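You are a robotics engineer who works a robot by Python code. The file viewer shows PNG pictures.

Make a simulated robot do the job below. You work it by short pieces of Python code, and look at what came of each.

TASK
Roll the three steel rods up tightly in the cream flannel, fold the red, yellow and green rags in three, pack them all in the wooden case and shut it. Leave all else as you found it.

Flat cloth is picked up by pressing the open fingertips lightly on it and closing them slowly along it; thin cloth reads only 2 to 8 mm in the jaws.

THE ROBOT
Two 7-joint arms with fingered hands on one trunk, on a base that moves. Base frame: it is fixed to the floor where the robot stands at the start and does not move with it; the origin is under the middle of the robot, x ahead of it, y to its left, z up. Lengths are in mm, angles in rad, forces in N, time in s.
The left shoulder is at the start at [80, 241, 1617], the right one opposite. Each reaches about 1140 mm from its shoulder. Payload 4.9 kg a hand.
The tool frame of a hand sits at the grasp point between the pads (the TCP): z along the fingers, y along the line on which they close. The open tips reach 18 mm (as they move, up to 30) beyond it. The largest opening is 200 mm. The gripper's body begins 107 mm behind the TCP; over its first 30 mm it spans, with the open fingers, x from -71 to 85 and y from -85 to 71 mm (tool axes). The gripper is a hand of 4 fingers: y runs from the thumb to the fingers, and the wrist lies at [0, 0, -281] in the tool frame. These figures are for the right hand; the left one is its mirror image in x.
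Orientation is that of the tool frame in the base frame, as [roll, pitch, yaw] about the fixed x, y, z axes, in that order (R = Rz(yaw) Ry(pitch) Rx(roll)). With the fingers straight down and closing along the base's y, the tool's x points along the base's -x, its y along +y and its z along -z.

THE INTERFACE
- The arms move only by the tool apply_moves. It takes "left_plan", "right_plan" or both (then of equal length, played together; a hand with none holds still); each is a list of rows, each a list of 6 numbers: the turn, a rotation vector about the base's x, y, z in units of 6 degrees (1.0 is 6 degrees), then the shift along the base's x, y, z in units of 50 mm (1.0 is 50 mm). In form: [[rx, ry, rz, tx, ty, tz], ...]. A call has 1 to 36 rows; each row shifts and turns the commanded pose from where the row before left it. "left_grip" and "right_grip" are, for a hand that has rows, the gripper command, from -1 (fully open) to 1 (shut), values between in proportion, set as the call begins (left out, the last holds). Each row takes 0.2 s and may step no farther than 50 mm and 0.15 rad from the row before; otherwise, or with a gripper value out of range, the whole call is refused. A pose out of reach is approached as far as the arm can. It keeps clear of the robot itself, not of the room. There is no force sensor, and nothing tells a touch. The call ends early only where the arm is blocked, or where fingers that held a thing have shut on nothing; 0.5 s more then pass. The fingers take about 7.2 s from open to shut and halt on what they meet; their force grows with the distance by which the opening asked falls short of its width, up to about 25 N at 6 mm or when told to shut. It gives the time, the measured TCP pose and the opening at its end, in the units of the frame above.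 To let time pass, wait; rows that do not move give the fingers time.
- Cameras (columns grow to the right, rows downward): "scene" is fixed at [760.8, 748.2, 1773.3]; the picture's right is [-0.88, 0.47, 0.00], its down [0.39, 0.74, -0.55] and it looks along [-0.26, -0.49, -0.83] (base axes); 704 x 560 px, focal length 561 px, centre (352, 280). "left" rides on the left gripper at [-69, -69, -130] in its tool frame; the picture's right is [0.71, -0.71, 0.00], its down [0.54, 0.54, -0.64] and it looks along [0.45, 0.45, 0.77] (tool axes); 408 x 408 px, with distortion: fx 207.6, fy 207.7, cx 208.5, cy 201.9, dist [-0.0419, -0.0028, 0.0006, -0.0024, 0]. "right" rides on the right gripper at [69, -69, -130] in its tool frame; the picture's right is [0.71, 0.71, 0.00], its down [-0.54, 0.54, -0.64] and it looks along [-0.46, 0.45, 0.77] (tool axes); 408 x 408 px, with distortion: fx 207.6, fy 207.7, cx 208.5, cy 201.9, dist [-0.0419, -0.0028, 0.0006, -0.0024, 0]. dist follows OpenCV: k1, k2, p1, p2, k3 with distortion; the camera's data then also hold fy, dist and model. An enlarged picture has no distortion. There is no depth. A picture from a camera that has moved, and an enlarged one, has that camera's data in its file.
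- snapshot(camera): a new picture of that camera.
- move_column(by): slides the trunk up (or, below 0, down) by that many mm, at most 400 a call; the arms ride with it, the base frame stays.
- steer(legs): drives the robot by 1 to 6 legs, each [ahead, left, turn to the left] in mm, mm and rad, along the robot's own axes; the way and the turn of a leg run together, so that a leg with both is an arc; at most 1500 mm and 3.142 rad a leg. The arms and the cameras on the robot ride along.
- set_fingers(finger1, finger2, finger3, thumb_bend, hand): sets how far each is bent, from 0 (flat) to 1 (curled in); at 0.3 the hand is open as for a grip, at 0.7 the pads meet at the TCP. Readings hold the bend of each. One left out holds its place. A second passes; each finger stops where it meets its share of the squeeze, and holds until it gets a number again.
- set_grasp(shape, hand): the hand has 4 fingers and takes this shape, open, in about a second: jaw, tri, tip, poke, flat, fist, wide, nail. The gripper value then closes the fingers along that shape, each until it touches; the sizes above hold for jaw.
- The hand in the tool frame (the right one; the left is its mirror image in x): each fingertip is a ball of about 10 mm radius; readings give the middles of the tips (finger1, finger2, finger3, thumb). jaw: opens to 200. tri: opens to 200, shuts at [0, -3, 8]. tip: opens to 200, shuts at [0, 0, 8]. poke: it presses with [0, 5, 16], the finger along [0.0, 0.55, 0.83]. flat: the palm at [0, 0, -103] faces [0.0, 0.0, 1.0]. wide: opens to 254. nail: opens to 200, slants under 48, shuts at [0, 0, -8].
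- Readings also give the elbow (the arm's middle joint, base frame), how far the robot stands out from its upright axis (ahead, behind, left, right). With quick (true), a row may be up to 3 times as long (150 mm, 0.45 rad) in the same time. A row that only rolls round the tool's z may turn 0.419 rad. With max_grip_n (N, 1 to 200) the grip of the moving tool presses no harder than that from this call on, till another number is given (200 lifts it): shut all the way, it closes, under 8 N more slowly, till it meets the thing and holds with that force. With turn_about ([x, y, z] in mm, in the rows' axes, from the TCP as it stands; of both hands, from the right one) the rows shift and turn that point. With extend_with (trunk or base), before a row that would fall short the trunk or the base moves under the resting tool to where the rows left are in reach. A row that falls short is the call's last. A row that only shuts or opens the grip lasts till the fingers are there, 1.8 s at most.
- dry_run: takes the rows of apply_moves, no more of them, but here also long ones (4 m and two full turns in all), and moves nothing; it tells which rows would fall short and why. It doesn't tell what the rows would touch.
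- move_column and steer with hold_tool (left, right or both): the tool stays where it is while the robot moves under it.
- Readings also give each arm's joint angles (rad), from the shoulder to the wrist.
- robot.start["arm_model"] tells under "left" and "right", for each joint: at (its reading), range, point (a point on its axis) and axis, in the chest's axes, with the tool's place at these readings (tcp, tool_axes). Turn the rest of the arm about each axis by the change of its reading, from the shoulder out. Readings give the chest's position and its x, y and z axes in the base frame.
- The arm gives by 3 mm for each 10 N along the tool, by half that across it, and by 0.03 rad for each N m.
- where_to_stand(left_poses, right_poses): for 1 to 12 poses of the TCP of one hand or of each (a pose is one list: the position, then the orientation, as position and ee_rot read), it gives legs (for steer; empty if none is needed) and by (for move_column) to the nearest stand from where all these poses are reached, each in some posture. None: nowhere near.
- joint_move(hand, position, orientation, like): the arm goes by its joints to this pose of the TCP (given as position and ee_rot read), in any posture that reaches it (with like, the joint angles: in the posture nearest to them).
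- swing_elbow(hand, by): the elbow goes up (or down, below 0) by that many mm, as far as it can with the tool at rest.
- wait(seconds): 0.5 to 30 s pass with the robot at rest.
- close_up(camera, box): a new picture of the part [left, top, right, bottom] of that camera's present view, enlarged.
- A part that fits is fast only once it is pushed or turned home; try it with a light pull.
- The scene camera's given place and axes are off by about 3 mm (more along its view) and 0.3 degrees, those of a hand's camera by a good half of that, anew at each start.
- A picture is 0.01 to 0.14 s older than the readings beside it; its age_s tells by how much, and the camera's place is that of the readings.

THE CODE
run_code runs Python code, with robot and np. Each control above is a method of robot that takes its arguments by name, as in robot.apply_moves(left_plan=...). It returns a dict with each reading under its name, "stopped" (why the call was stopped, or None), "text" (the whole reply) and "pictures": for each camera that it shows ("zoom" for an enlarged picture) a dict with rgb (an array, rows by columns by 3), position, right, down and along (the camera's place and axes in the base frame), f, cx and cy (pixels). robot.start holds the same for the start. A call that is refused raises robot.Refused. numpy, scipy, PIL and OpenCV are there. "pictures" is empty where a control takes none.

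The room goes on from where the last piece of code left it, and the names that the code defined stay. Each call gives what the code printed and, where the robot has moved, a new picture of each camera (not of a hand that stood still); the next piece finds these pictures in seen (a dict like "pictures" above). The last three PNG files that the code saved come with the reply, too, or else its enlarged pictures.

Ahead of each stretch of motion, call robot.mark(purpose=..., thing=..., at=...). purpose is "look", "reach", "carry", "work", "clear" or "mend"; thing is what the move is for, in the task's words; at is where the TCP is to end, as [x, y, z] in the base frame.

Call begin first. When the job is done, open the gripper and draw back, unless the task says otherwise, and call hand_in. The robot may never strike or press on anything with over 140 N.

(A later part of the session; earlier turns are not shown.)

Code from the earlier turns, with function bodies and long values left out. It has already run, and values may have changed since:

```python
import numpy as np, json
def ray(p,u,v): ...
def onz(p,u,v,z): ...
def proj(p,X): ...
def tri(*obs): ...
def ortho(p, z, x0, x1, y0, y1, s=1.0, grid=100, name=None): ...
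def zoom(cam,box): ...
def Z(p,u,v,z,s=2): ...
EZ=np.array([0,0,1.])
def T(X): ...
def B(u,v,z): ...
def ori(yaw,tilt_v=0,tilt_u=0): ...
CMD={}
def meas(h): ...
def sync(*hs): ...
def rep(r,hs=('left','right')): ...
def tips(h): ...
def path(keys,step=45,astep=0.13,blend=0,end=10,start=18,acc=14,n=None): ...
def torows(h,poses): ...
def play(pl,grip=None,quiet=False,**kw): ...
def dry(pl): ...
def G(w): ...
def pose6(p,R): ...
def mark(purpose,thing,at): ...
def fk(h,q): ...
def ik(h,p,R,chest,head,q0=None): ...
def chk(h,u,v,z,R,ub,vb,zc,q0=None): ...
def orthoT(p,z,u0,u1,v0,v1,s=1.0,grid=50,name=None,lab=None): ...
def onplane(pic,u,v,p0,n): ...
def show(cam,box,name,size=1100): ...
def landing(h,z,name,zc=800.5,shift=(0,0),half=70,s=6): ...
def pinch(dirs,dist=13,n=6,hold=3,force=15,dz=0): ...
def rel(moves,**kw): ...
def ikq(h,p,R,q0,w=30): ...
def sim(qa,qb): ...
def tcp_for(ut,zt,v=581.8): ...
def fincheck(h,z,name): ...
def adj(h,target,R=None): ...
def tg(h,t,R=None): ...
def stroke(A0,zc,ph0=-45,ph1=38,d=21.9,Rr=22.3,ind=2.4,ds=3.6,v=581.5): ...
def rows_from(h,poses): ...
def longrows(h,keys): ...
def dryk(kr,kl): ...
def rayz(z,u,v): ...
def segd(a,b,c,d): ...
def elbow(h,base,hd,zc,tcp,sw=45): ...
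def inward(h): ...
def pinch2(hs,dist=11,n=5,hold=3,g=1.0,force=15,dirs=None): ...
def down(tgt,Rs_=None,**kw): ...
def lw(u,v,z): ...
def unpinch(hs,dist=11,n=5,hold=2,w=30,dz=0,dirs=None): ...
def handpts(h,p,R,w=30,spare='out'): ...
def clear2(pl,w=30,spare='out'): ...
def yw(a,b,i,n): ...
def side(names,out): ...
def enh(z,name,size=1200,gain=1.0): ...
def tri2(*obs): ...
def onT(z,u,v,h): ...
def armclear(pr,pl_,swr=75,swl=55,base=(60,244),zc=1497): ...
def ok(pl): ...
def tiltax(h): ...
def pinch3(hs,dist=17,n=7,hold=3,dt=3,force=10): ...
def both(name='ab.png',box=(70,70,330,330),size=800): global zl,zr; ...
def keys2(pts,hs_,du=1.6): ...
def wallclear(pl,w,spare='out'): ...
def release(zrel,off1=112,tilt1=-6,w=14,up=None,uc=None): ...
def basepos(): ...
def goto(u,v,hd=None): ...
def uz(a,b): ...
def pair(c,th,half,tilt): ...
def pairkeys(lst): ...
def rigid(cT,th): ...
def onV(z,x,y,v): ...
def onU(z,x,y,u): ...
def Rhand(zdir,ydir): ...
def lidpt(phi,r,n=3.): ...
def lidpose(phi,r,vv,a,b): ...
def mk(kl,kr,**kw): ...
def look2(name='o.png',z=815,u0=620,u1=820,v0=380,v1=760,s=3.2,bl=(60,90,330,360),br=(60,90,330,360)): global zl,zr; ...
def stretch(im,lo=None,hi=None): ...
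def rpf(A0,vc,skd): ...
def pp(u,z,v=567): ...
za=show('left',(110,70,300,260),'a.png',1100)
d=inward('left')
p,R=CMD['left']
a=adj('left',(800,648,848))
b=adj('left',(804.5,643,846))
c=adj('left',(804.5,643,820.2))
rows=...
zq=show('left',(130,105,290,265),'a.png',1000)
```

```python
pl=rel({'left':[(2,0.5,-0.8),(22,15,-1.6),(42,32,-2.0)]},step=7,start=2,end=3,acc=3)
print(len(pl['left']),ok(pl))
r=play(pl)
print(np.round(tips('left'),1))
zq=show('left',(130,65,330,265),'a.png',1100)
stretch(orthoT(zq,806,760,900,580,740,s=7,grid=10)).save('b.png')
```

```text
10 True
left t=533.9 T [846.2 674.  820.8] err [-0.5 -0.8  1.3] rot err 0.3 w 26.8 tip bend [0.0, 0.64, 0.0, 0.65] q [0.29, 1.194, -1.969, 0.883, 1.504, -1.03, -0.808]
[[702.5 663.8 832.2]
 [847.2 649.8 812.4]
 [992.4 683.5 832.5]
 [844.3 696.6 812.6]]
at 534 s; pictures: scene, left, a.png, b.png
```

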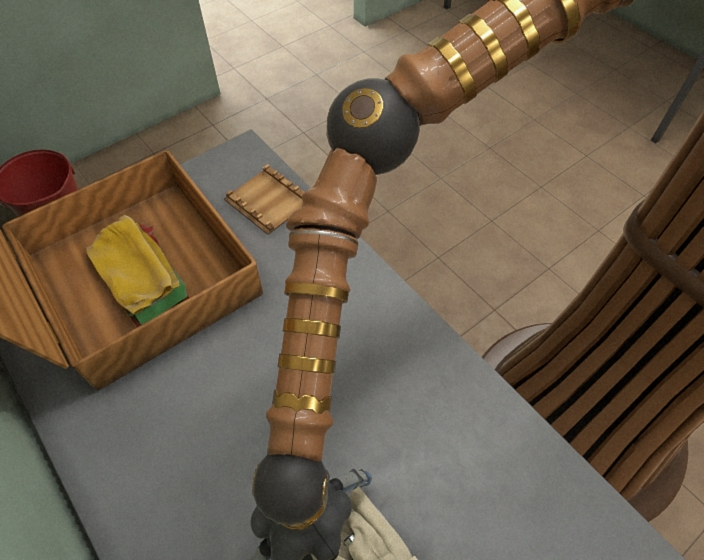

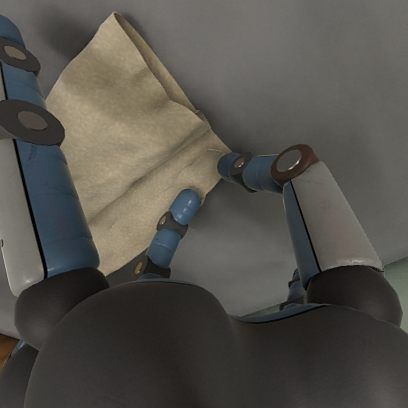

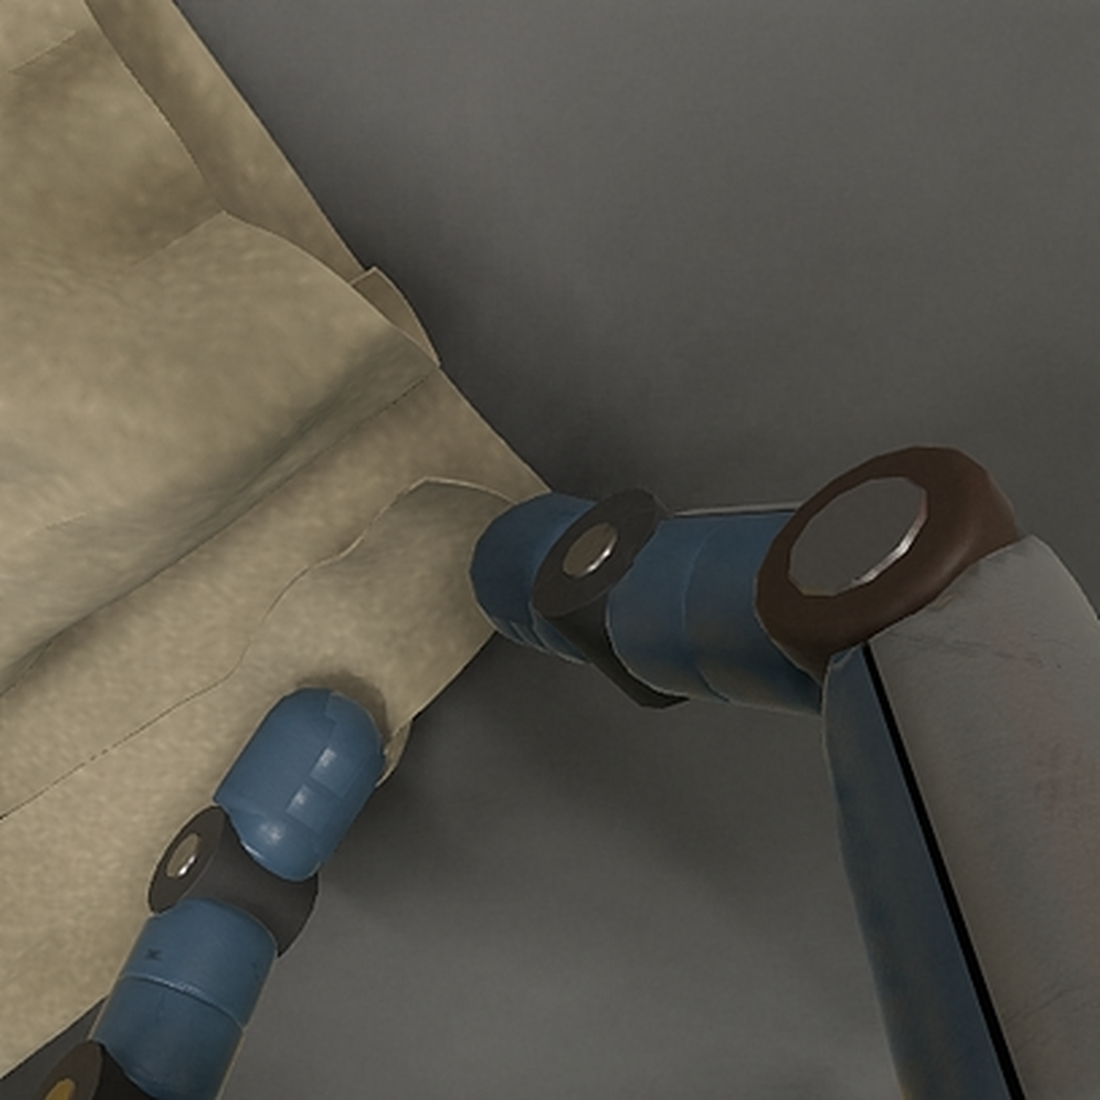

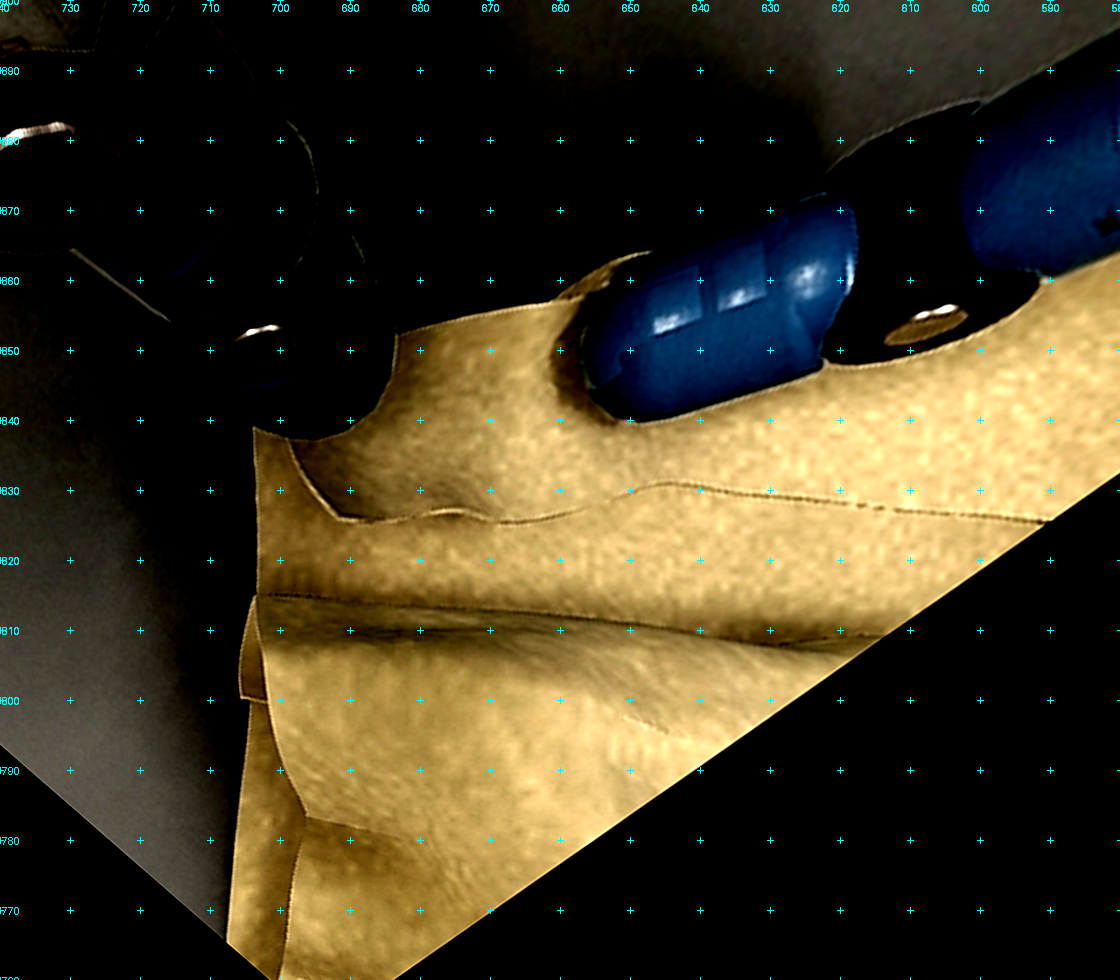

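```python
look2(u0=700,u1=900,z=815,bl=(40,0,330,300),br=(170,20,400,290))
zq=show('right',(250,200,340,290),'a.png',1000)
print(np.round(tips('right'),1))
```

```text
[[721.9 432.6 851. ]
 [837.  440.2 849.6]
 [952.1 448.3 851.3]
 [838.8 421.2 850.4]]
at 534 s; pictures: o.png, a.png
```

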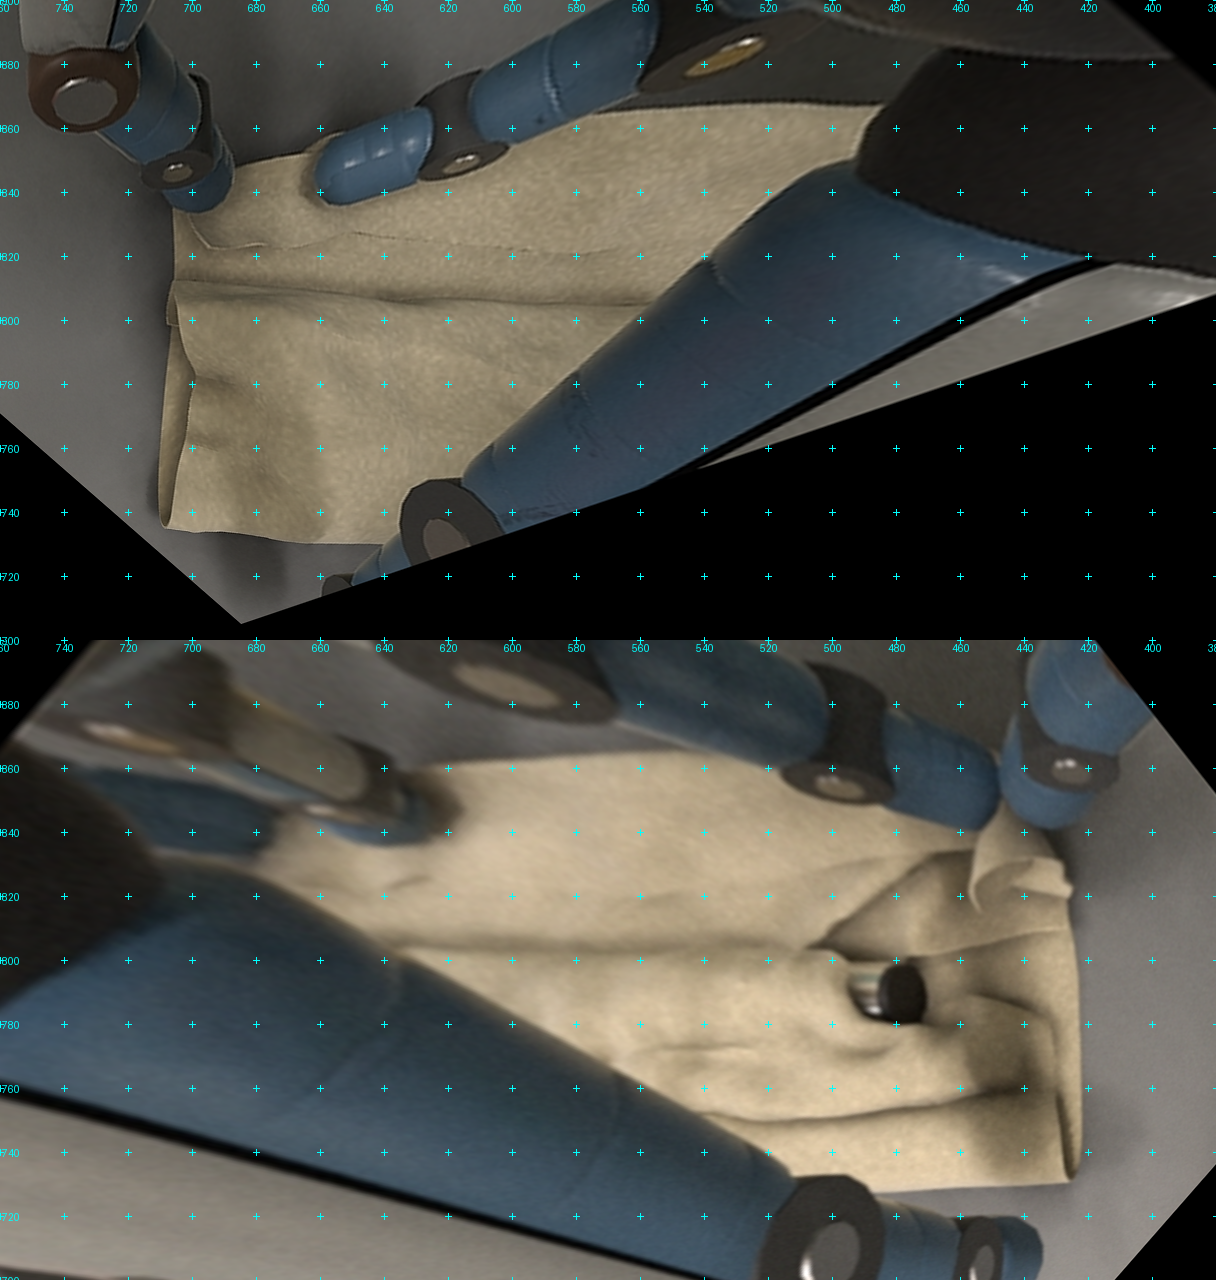

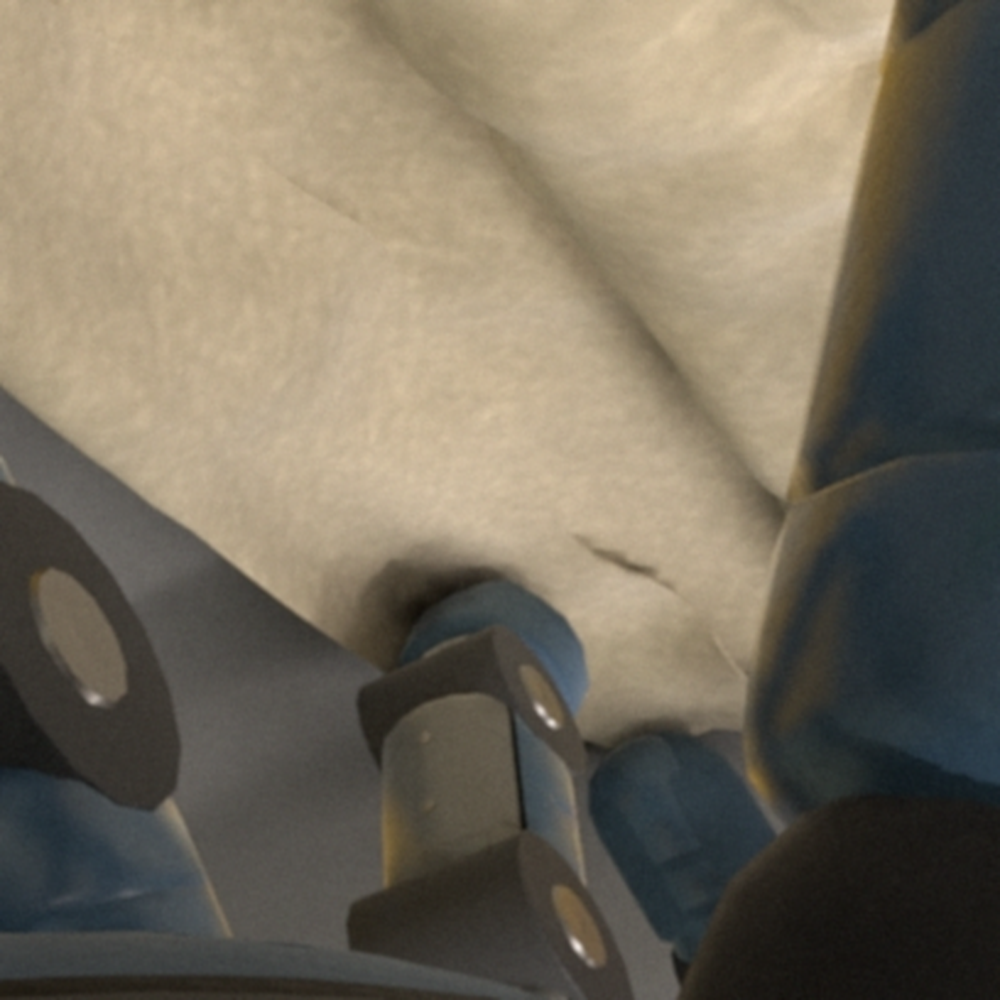

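```python
p,R=CMD['left'];Rt=ori(-176.3,3)
rows=[(p+EZ*1.0,ori(-176.3,1)),(p+EZ*1.6,ori(-176.3,2)),(p+B(2,0,1.7),Rt)]+[(p+B(x,0,1.7-0.02*x),Rt) for x in (6,11,16,20,22)]
print(ok({'left':rows}))
r=play({'left':rows})
print(np.round(tips('left'),1))
zq=show('left',(130,65,330,265),'a.png',1100)
stretch(orthoT(zq,806,760,900,580,740,s=7,grid=10)).save('b.png')
```

```text
True
left t=536.0 T [869.3 674.9 819.5] err [ 0.6  0.1 -1.3] rot err 0.2 w 29.8 tip bend [0.0, 0.65, 0.0, 0.64] q [0.164, 1.154, -1.876, 0.604, 1.595, -1.101, -1.007]
[[ 726.2  665.   839.8]
 [ 869.   652.2  812.7]
 [1016.   684.1  823.6]
 [ 867.7  698.9  811.4]]
at 536 s; pictures: scene, left, a.png, b.png
```

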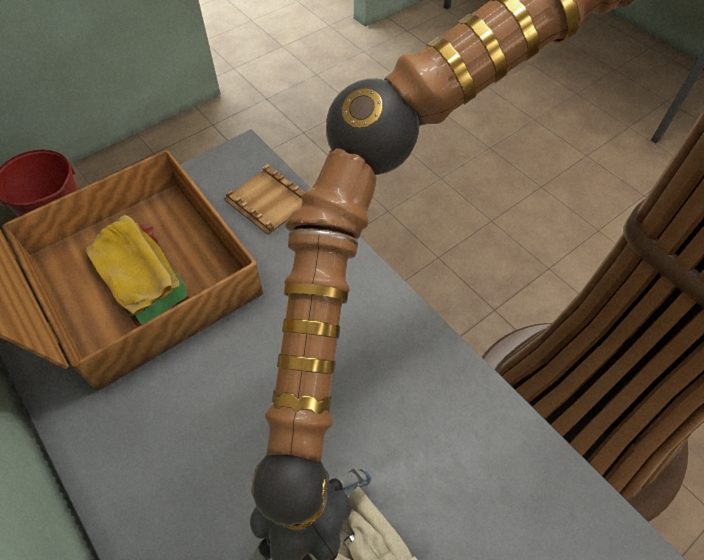

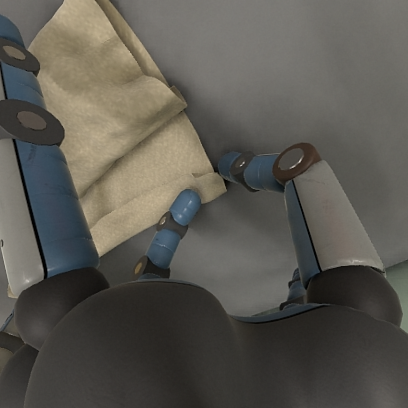

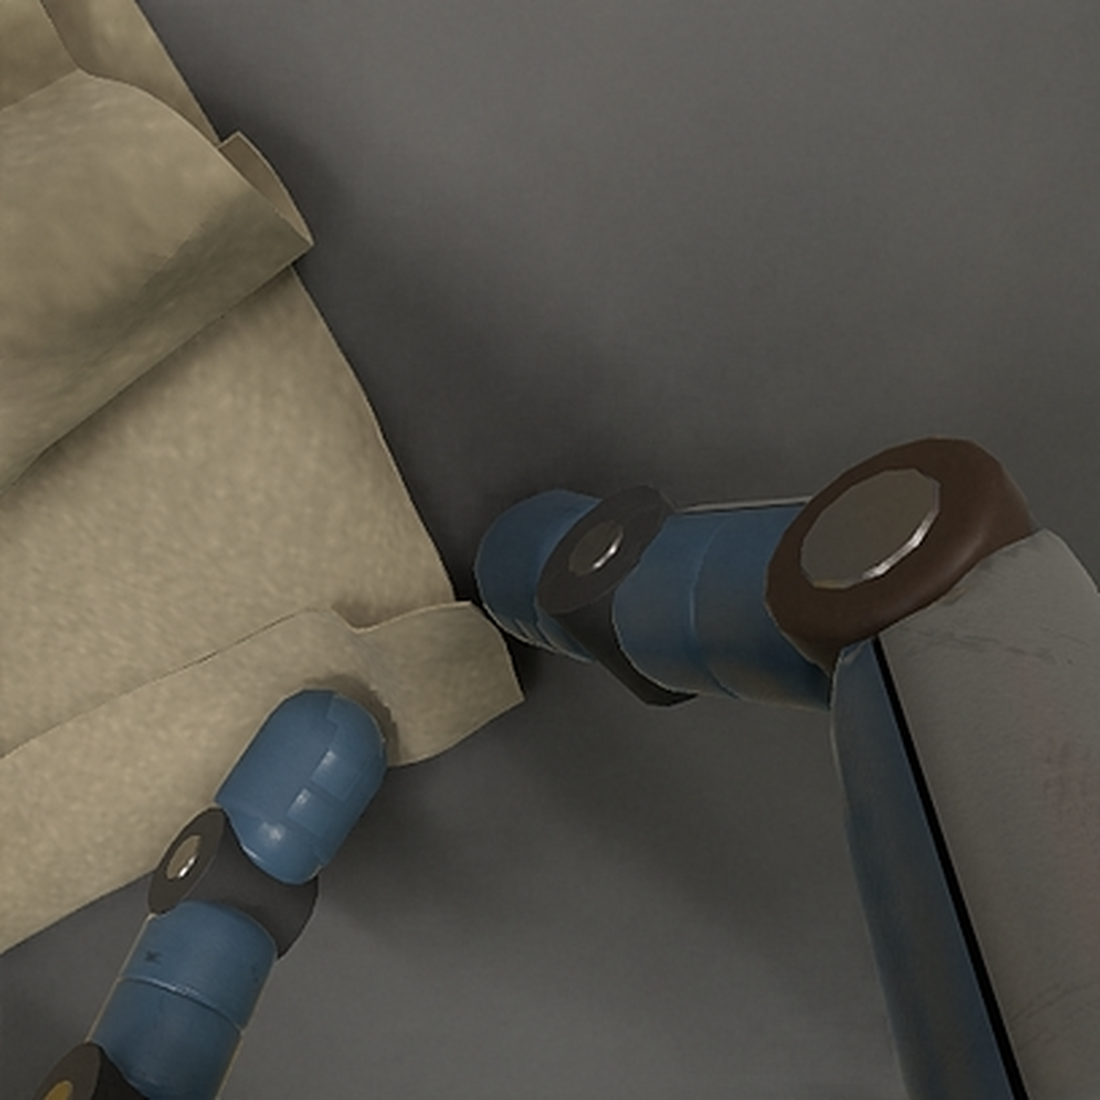

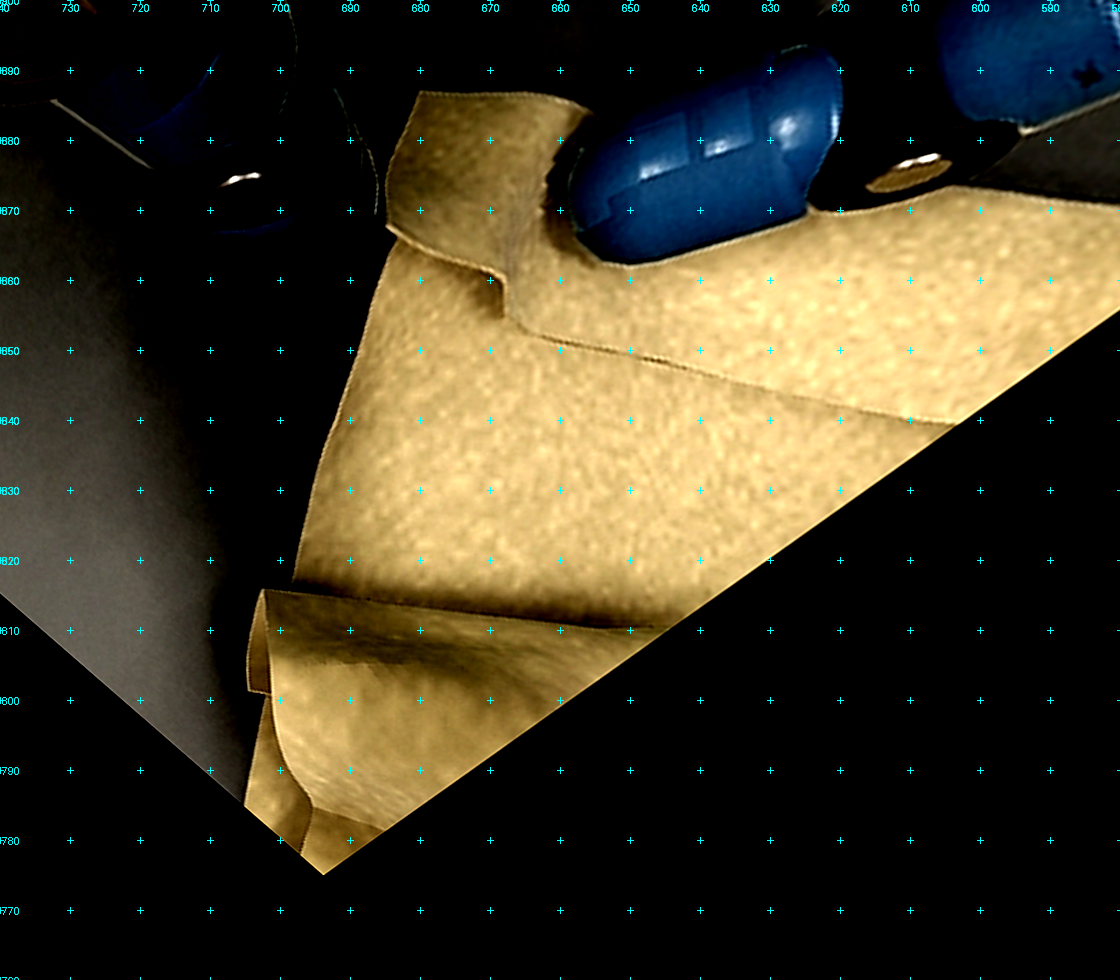

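```python
p,R=CMD['left']
rows=[(p+B(0,0,4),R),(p+B(-1,-10,8),R),(p+B(-2,-22,6),R),(p+B(-2,-24,1.5),R),(p+B(-2,-24,-1.2),R)]
print(ok({'left':rows}),clear2({'left':rows},30))
r=play({'left':rows})
print(np.round(tips('left'),1))
zq=show('left',(130,65,330,265),'a.png',900)
```

```text
True [98, 88, 77, 76, 76]
left t=537.4 T [868.1 649.5 819.8] err [ 1.4 -1.3  0.2] rot err 0.2 w 28.9 tip bend [0.0, 0.65, 0.0, 0.64] q [0.117, 1.145, -1.85, 0.571, 1.588, -1.108, -0.995]
[[ 725.   639.7  839.8]
 [ 869.6  626.8  811.5]
 [1014.8  658.8  824.2]
 [ 866.5  673.5  811.6]]
at 537 s; pictures: scene, left, a.png
```

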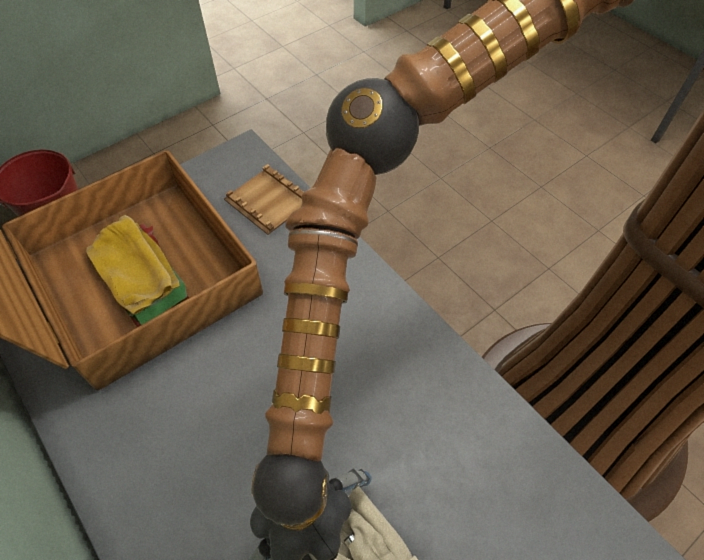

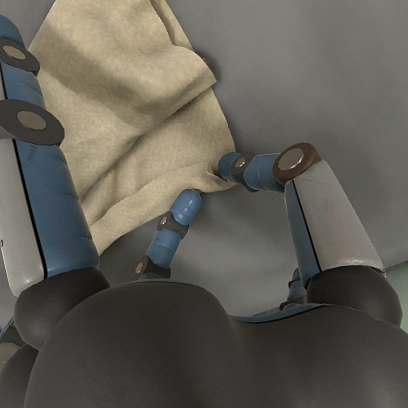

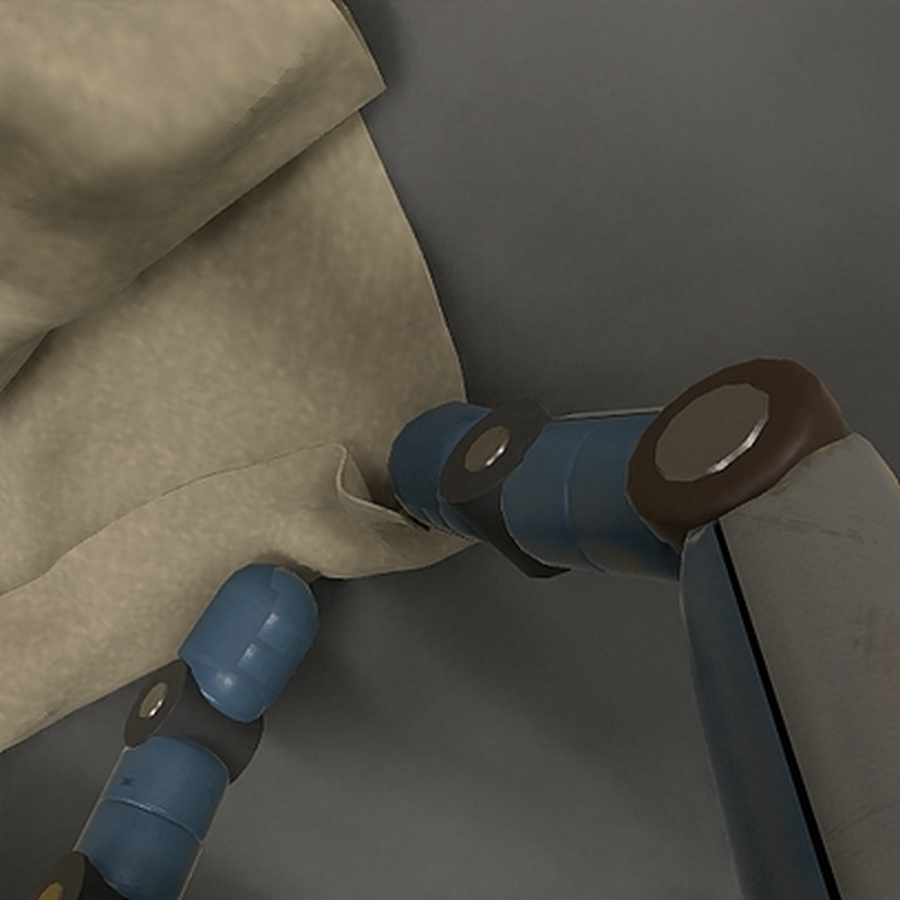

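```python
p,R=CMD['left'];d=inward('left')
rows=[(p+d*11*min(1,(i+1)/5)-EZ*0.5,R) for i in range(8)]
q=rows[-1][0]
rows+=[(q+B(-1,1,5),R),(q+B(-4,4,14),ori(-176.3,2)),(q+B(-8,9,25),ori(-177,1)),(q+B(-11,13,33),ori(-178)),(q+B(-12,15,36),ori(-178))]
print(clear2({'left':rows},10,'in'))
r=play({'left':rows},grip={'left':1.0},max_grip_n=12)
print(np.round(tips('left'),1))
both('ab.png',box=(70,20,370,320))
```

```text
[77, 75, 73, 71, 69, 69, 69, 69, 69, 70, 73, 75, 77]
left t=540.3 T [855.4 655.2 853.9] err [-0.   0.4 -1.2] rot err 0.2 w 0.0 tip bend [0.17, 0.7, 0.26, 0.7] q [0.279, 1.239, -1.953, 0.925, 1.513, -1.066, -0.801]
[[729.1 650.3 851.8]
 [855.2 646.3 845.1]
 [970.8 659.7 848. ]
 [855.4 665.5 844.7]]
at 540 s; pictures: scene, left, ab.png
```

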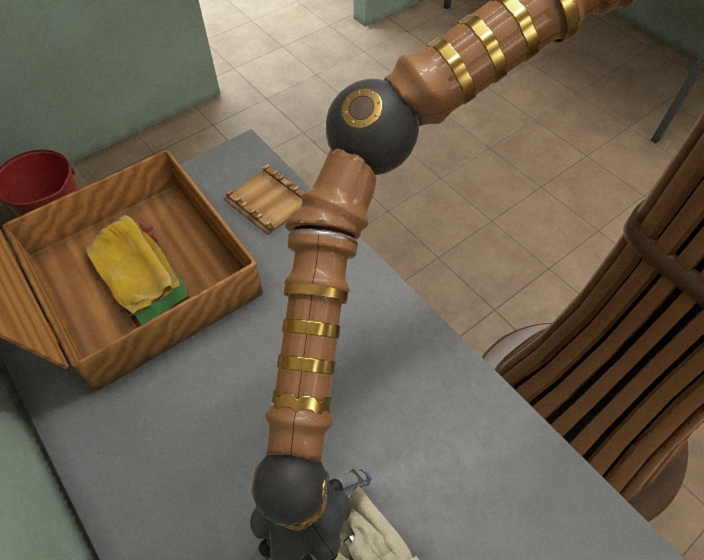

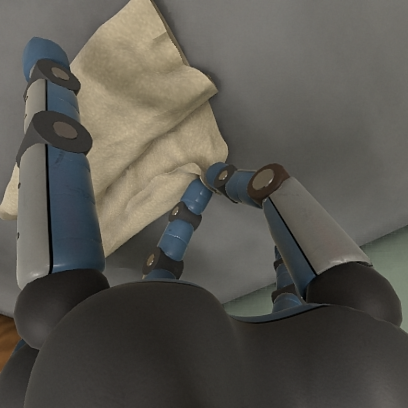

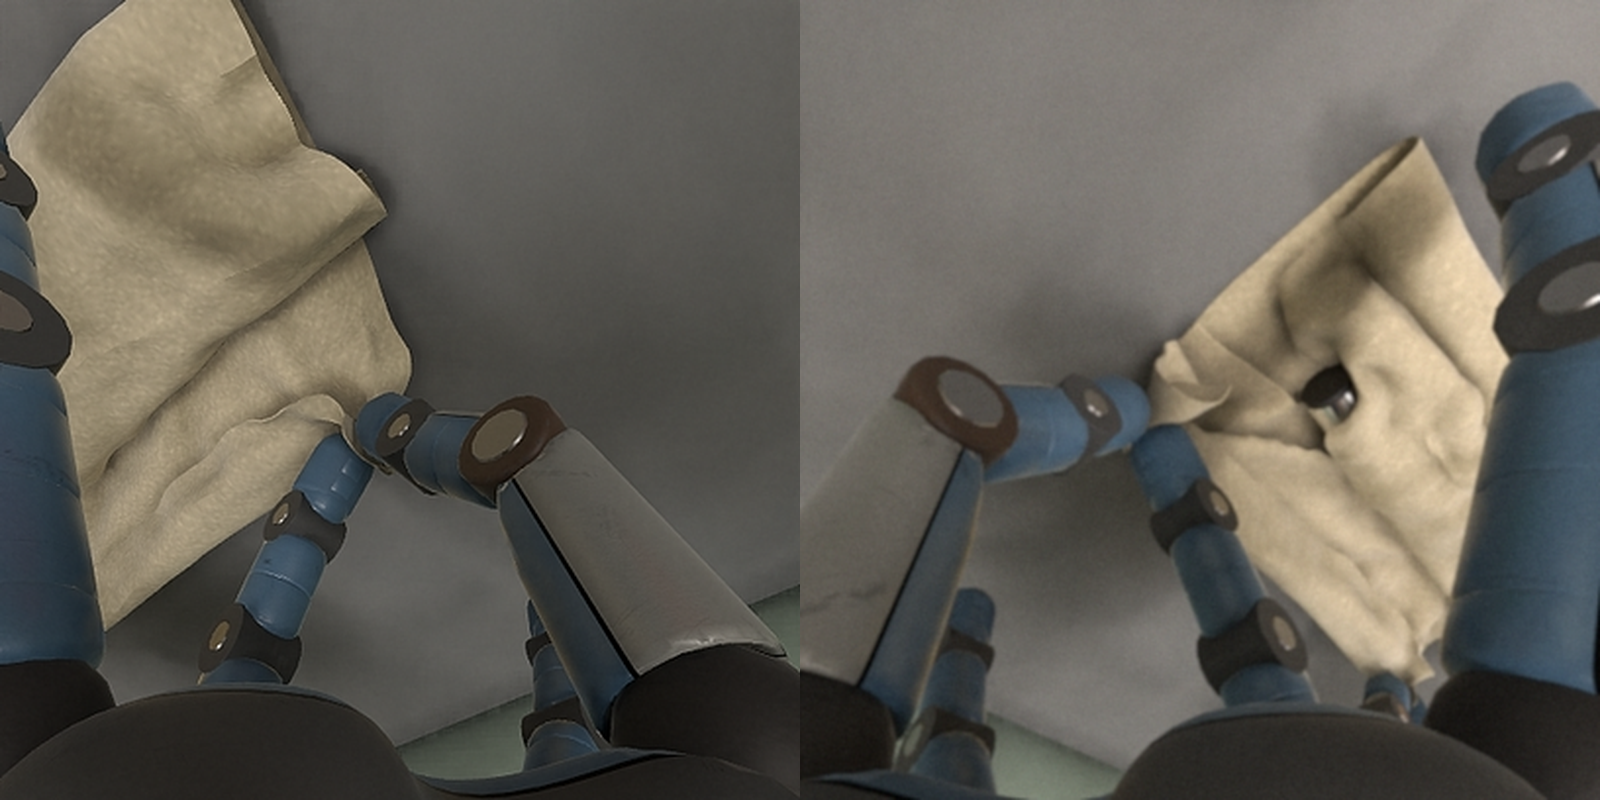

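```python
def inv(L,th,cu,r=12.5,cz=812.5):
    t=np.radians(th);s=L-r*(t+np.pi/2)
    return cu+r*np.cos(t)-s*np.sin(t),cz+r*np.sin(t)+s*np.cos(t)
Rl_=ori(-180);Rr_=ori(0)
ths=[-30,0,25,48,66]
kl=[];kr=[]
for i,th in enumerate(ths):
    u,z=inv(80,th,794);kl.append(tg('left',(u,min(668,660+4*i),z+9),Rl_))
    u,z=inv([112,126,131,132,132][i],th,791);kr.append(tg('right',(u,446,z+7.5),Rr_))
print([np.round(T(k[0])) for k in kl],[np.round(T(k[0])) for k in kr])
pl=path({'left':kl,'right':kr},blend=6,step=13,start=6,end=4,acc=4)
print(len(pl['left']),ok(pl),clear2(pl,10,'in'))
mark('mend','cream flannel: lay its outer end over, taut',pl['left'][-1][0])
r=play(pl)
both('ab.png',box=(70,50,350,330));look2(u0=670,u1=870,z=820,bl=(60,40,360,340),br=(60,40,360,340))
```

```text
[array([838., 660., 873.]), array([806., 664., 882.]), array([782., 668., 876.]), array([765., 668., 864.]), array([757., 668., 851.])] [array([851., 445., 899.]), array([803., 445., 926.]), array([758., 445., 921.]), array([724., 445., 897.]), array([707., 445., 871.])]
19 True [76, 76, 75, 75, 75, 76, 77, 79, 80, 82, 83, 85, 86, 87, 88, 89, 90, 91, 91]
left t=544.6 T [756.7 666.7 850.6] err [-0.2 -1.1 -0.8] rot err 0.5 w 0.0 tip bend [0.17, 0.7, 0.26, 0.7] q [0.468, 1.285, -2.072, 1.354, 1.365, -1.03, -0.541]
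right t=544.6 T [706.9 446.5 871.7] err [0.4 1.3 0.5] rot err 0.2 w 3.4 tip bend [0.26, 0.71, 0.27, 0.67] q [0.55, 1.22, -1.984, 1.543, 1.199, -1.173, -0.435]
at 545 s; pictures: scene, right, left, ab.png, o.png
```

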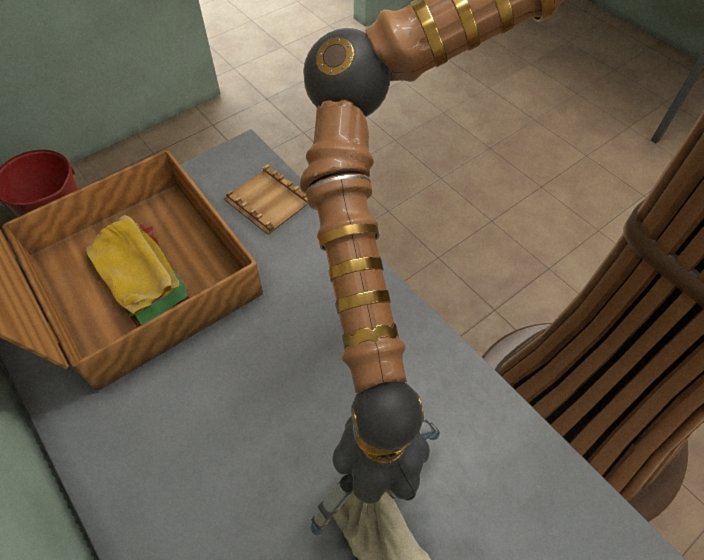

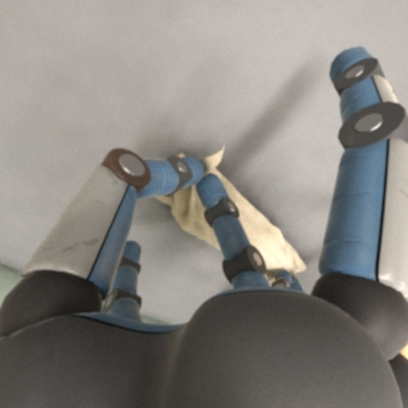

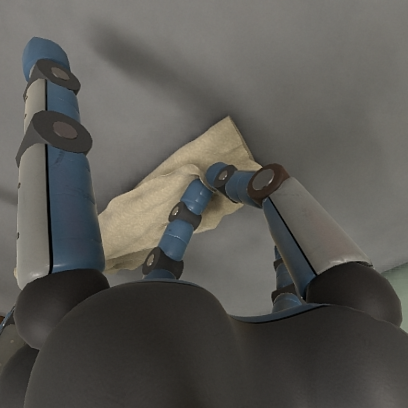

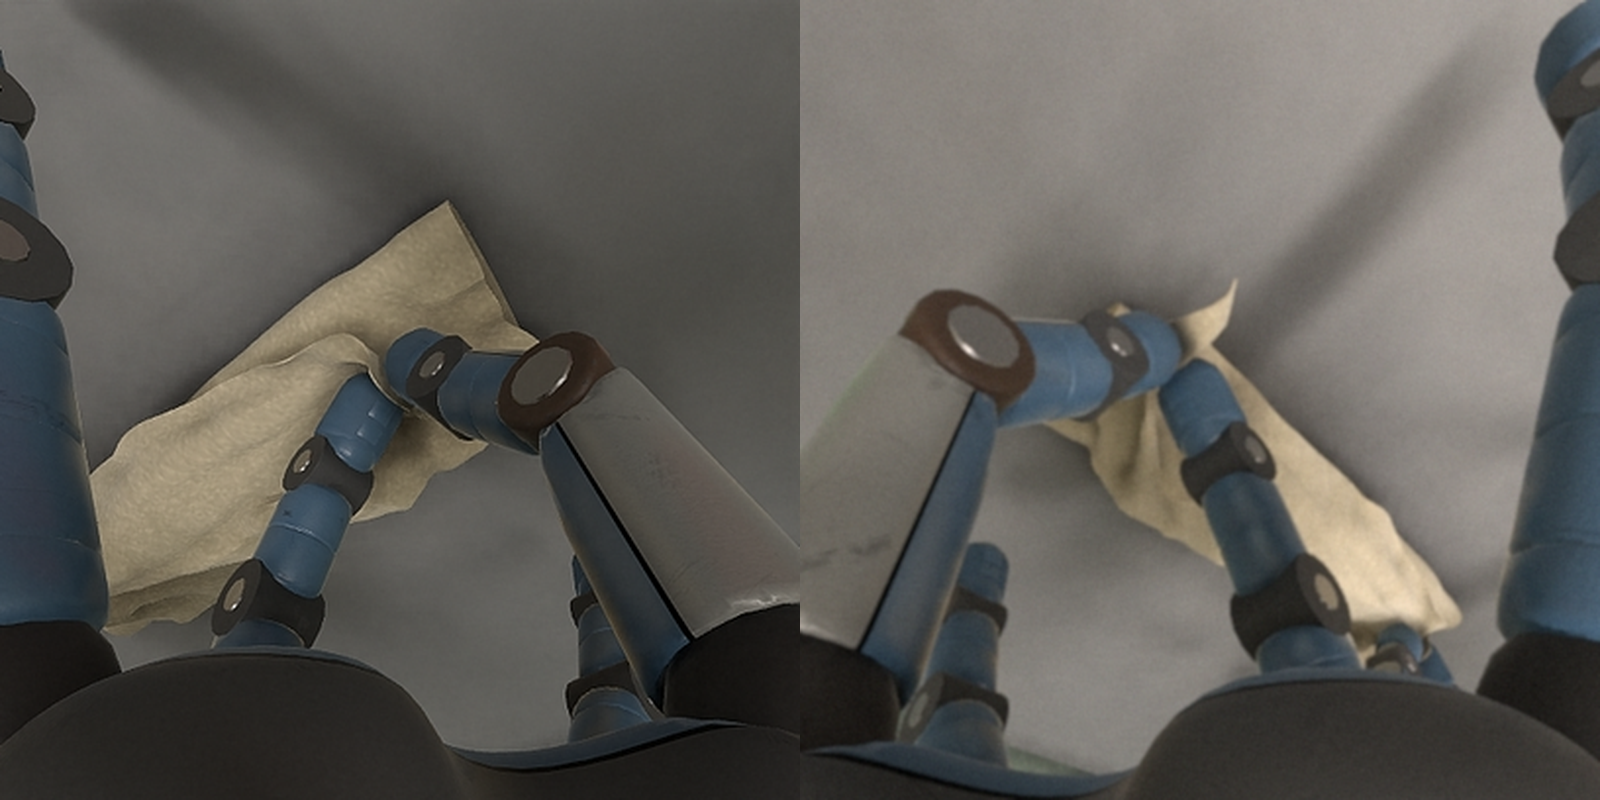

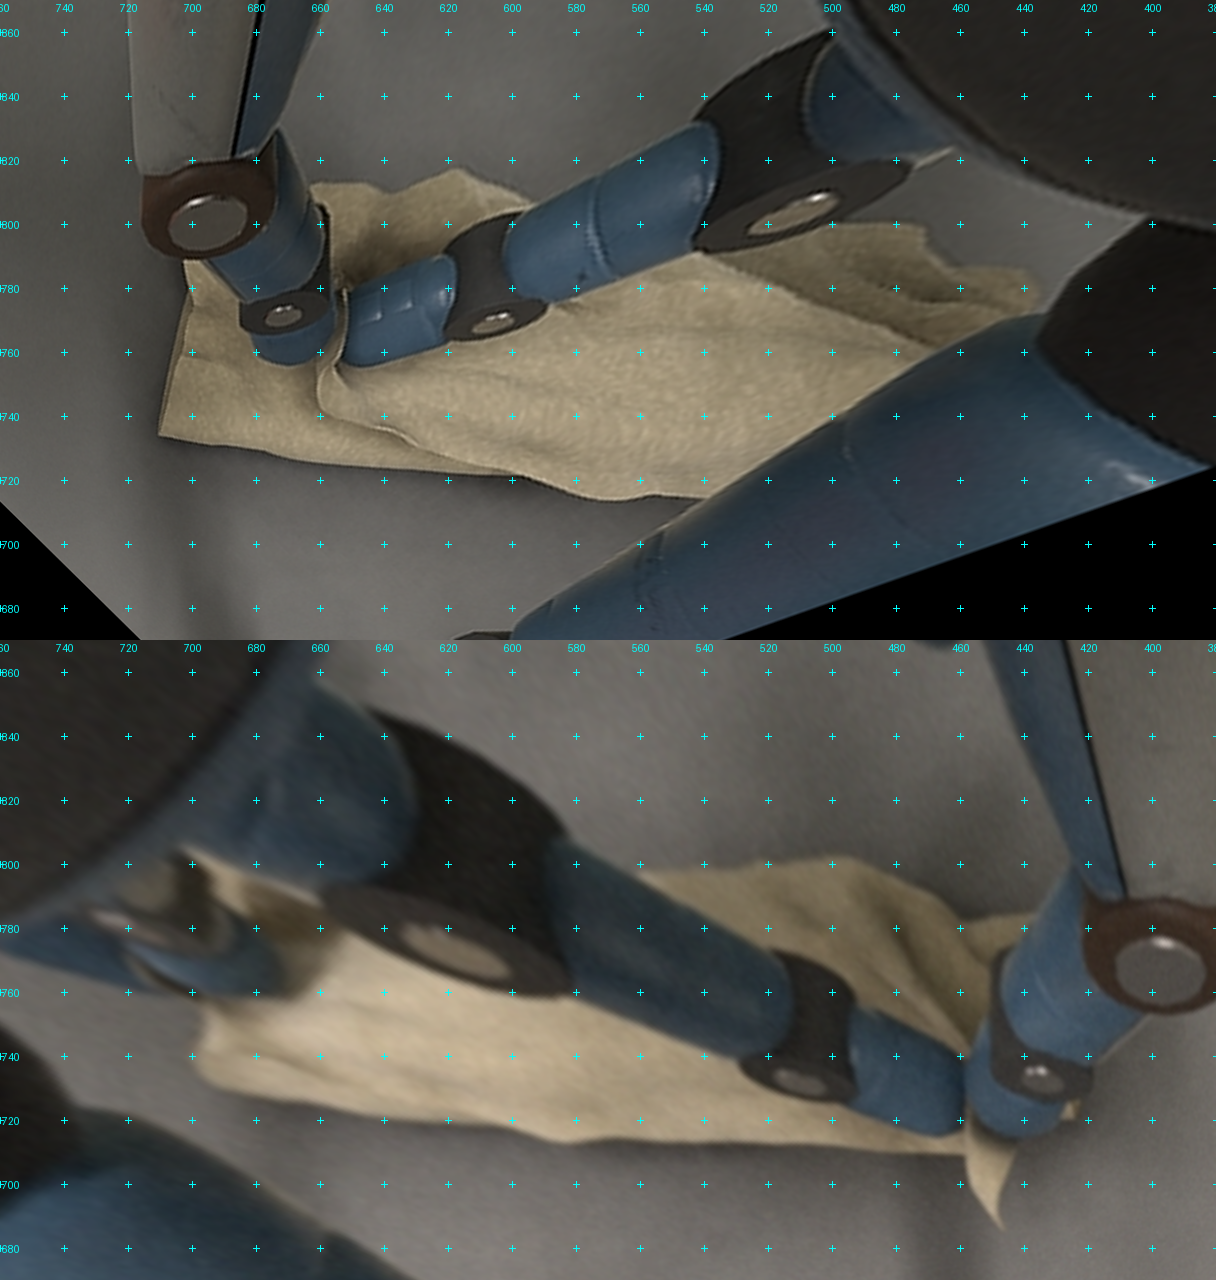

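```python
pl=path({'left':[tg('left',(748,670,849),Rl_),tg('left',(740,671,847),Rl_)],'right':[tg('right',(702,445,855),Rr_),tg('right',(704,444,836),Rr_)]},blend=3,step=8,start=4,end=3,acc=3)
mark('mend','cream flannel: lay its outer end over, taut',pl['left'][-1][0])
r=play(pl)
both('ab.png',box=(70,50,350,330));look2(u0=670,u1=870,z=820,bl=(60,40,360,340),br=(60,40,360,340))
```

```text
left t=546.4 T [739.1 669.7 845.8] err [-0.6 -1.1 -1. ] rot err 0.6 w 0.0 tip bend [0.17, 0.7, 0.26, 0.7] q [0.487, 1.292, -2.103, 1.407, 1.344, -1.011, -0.496]
right t=546.4 T [703.1 444.9 836.5] err [-0.9  1.7  0.6] rot err 0.4 w 3.4 tip bend [0.26, 0.71, 0.27, 0.67] q [0.536, 1.178, -2.014, 1.484, 1.178, -1.126, -0.452]
at 546 s; pictures: scene, right, left, ab.png, o.png
```

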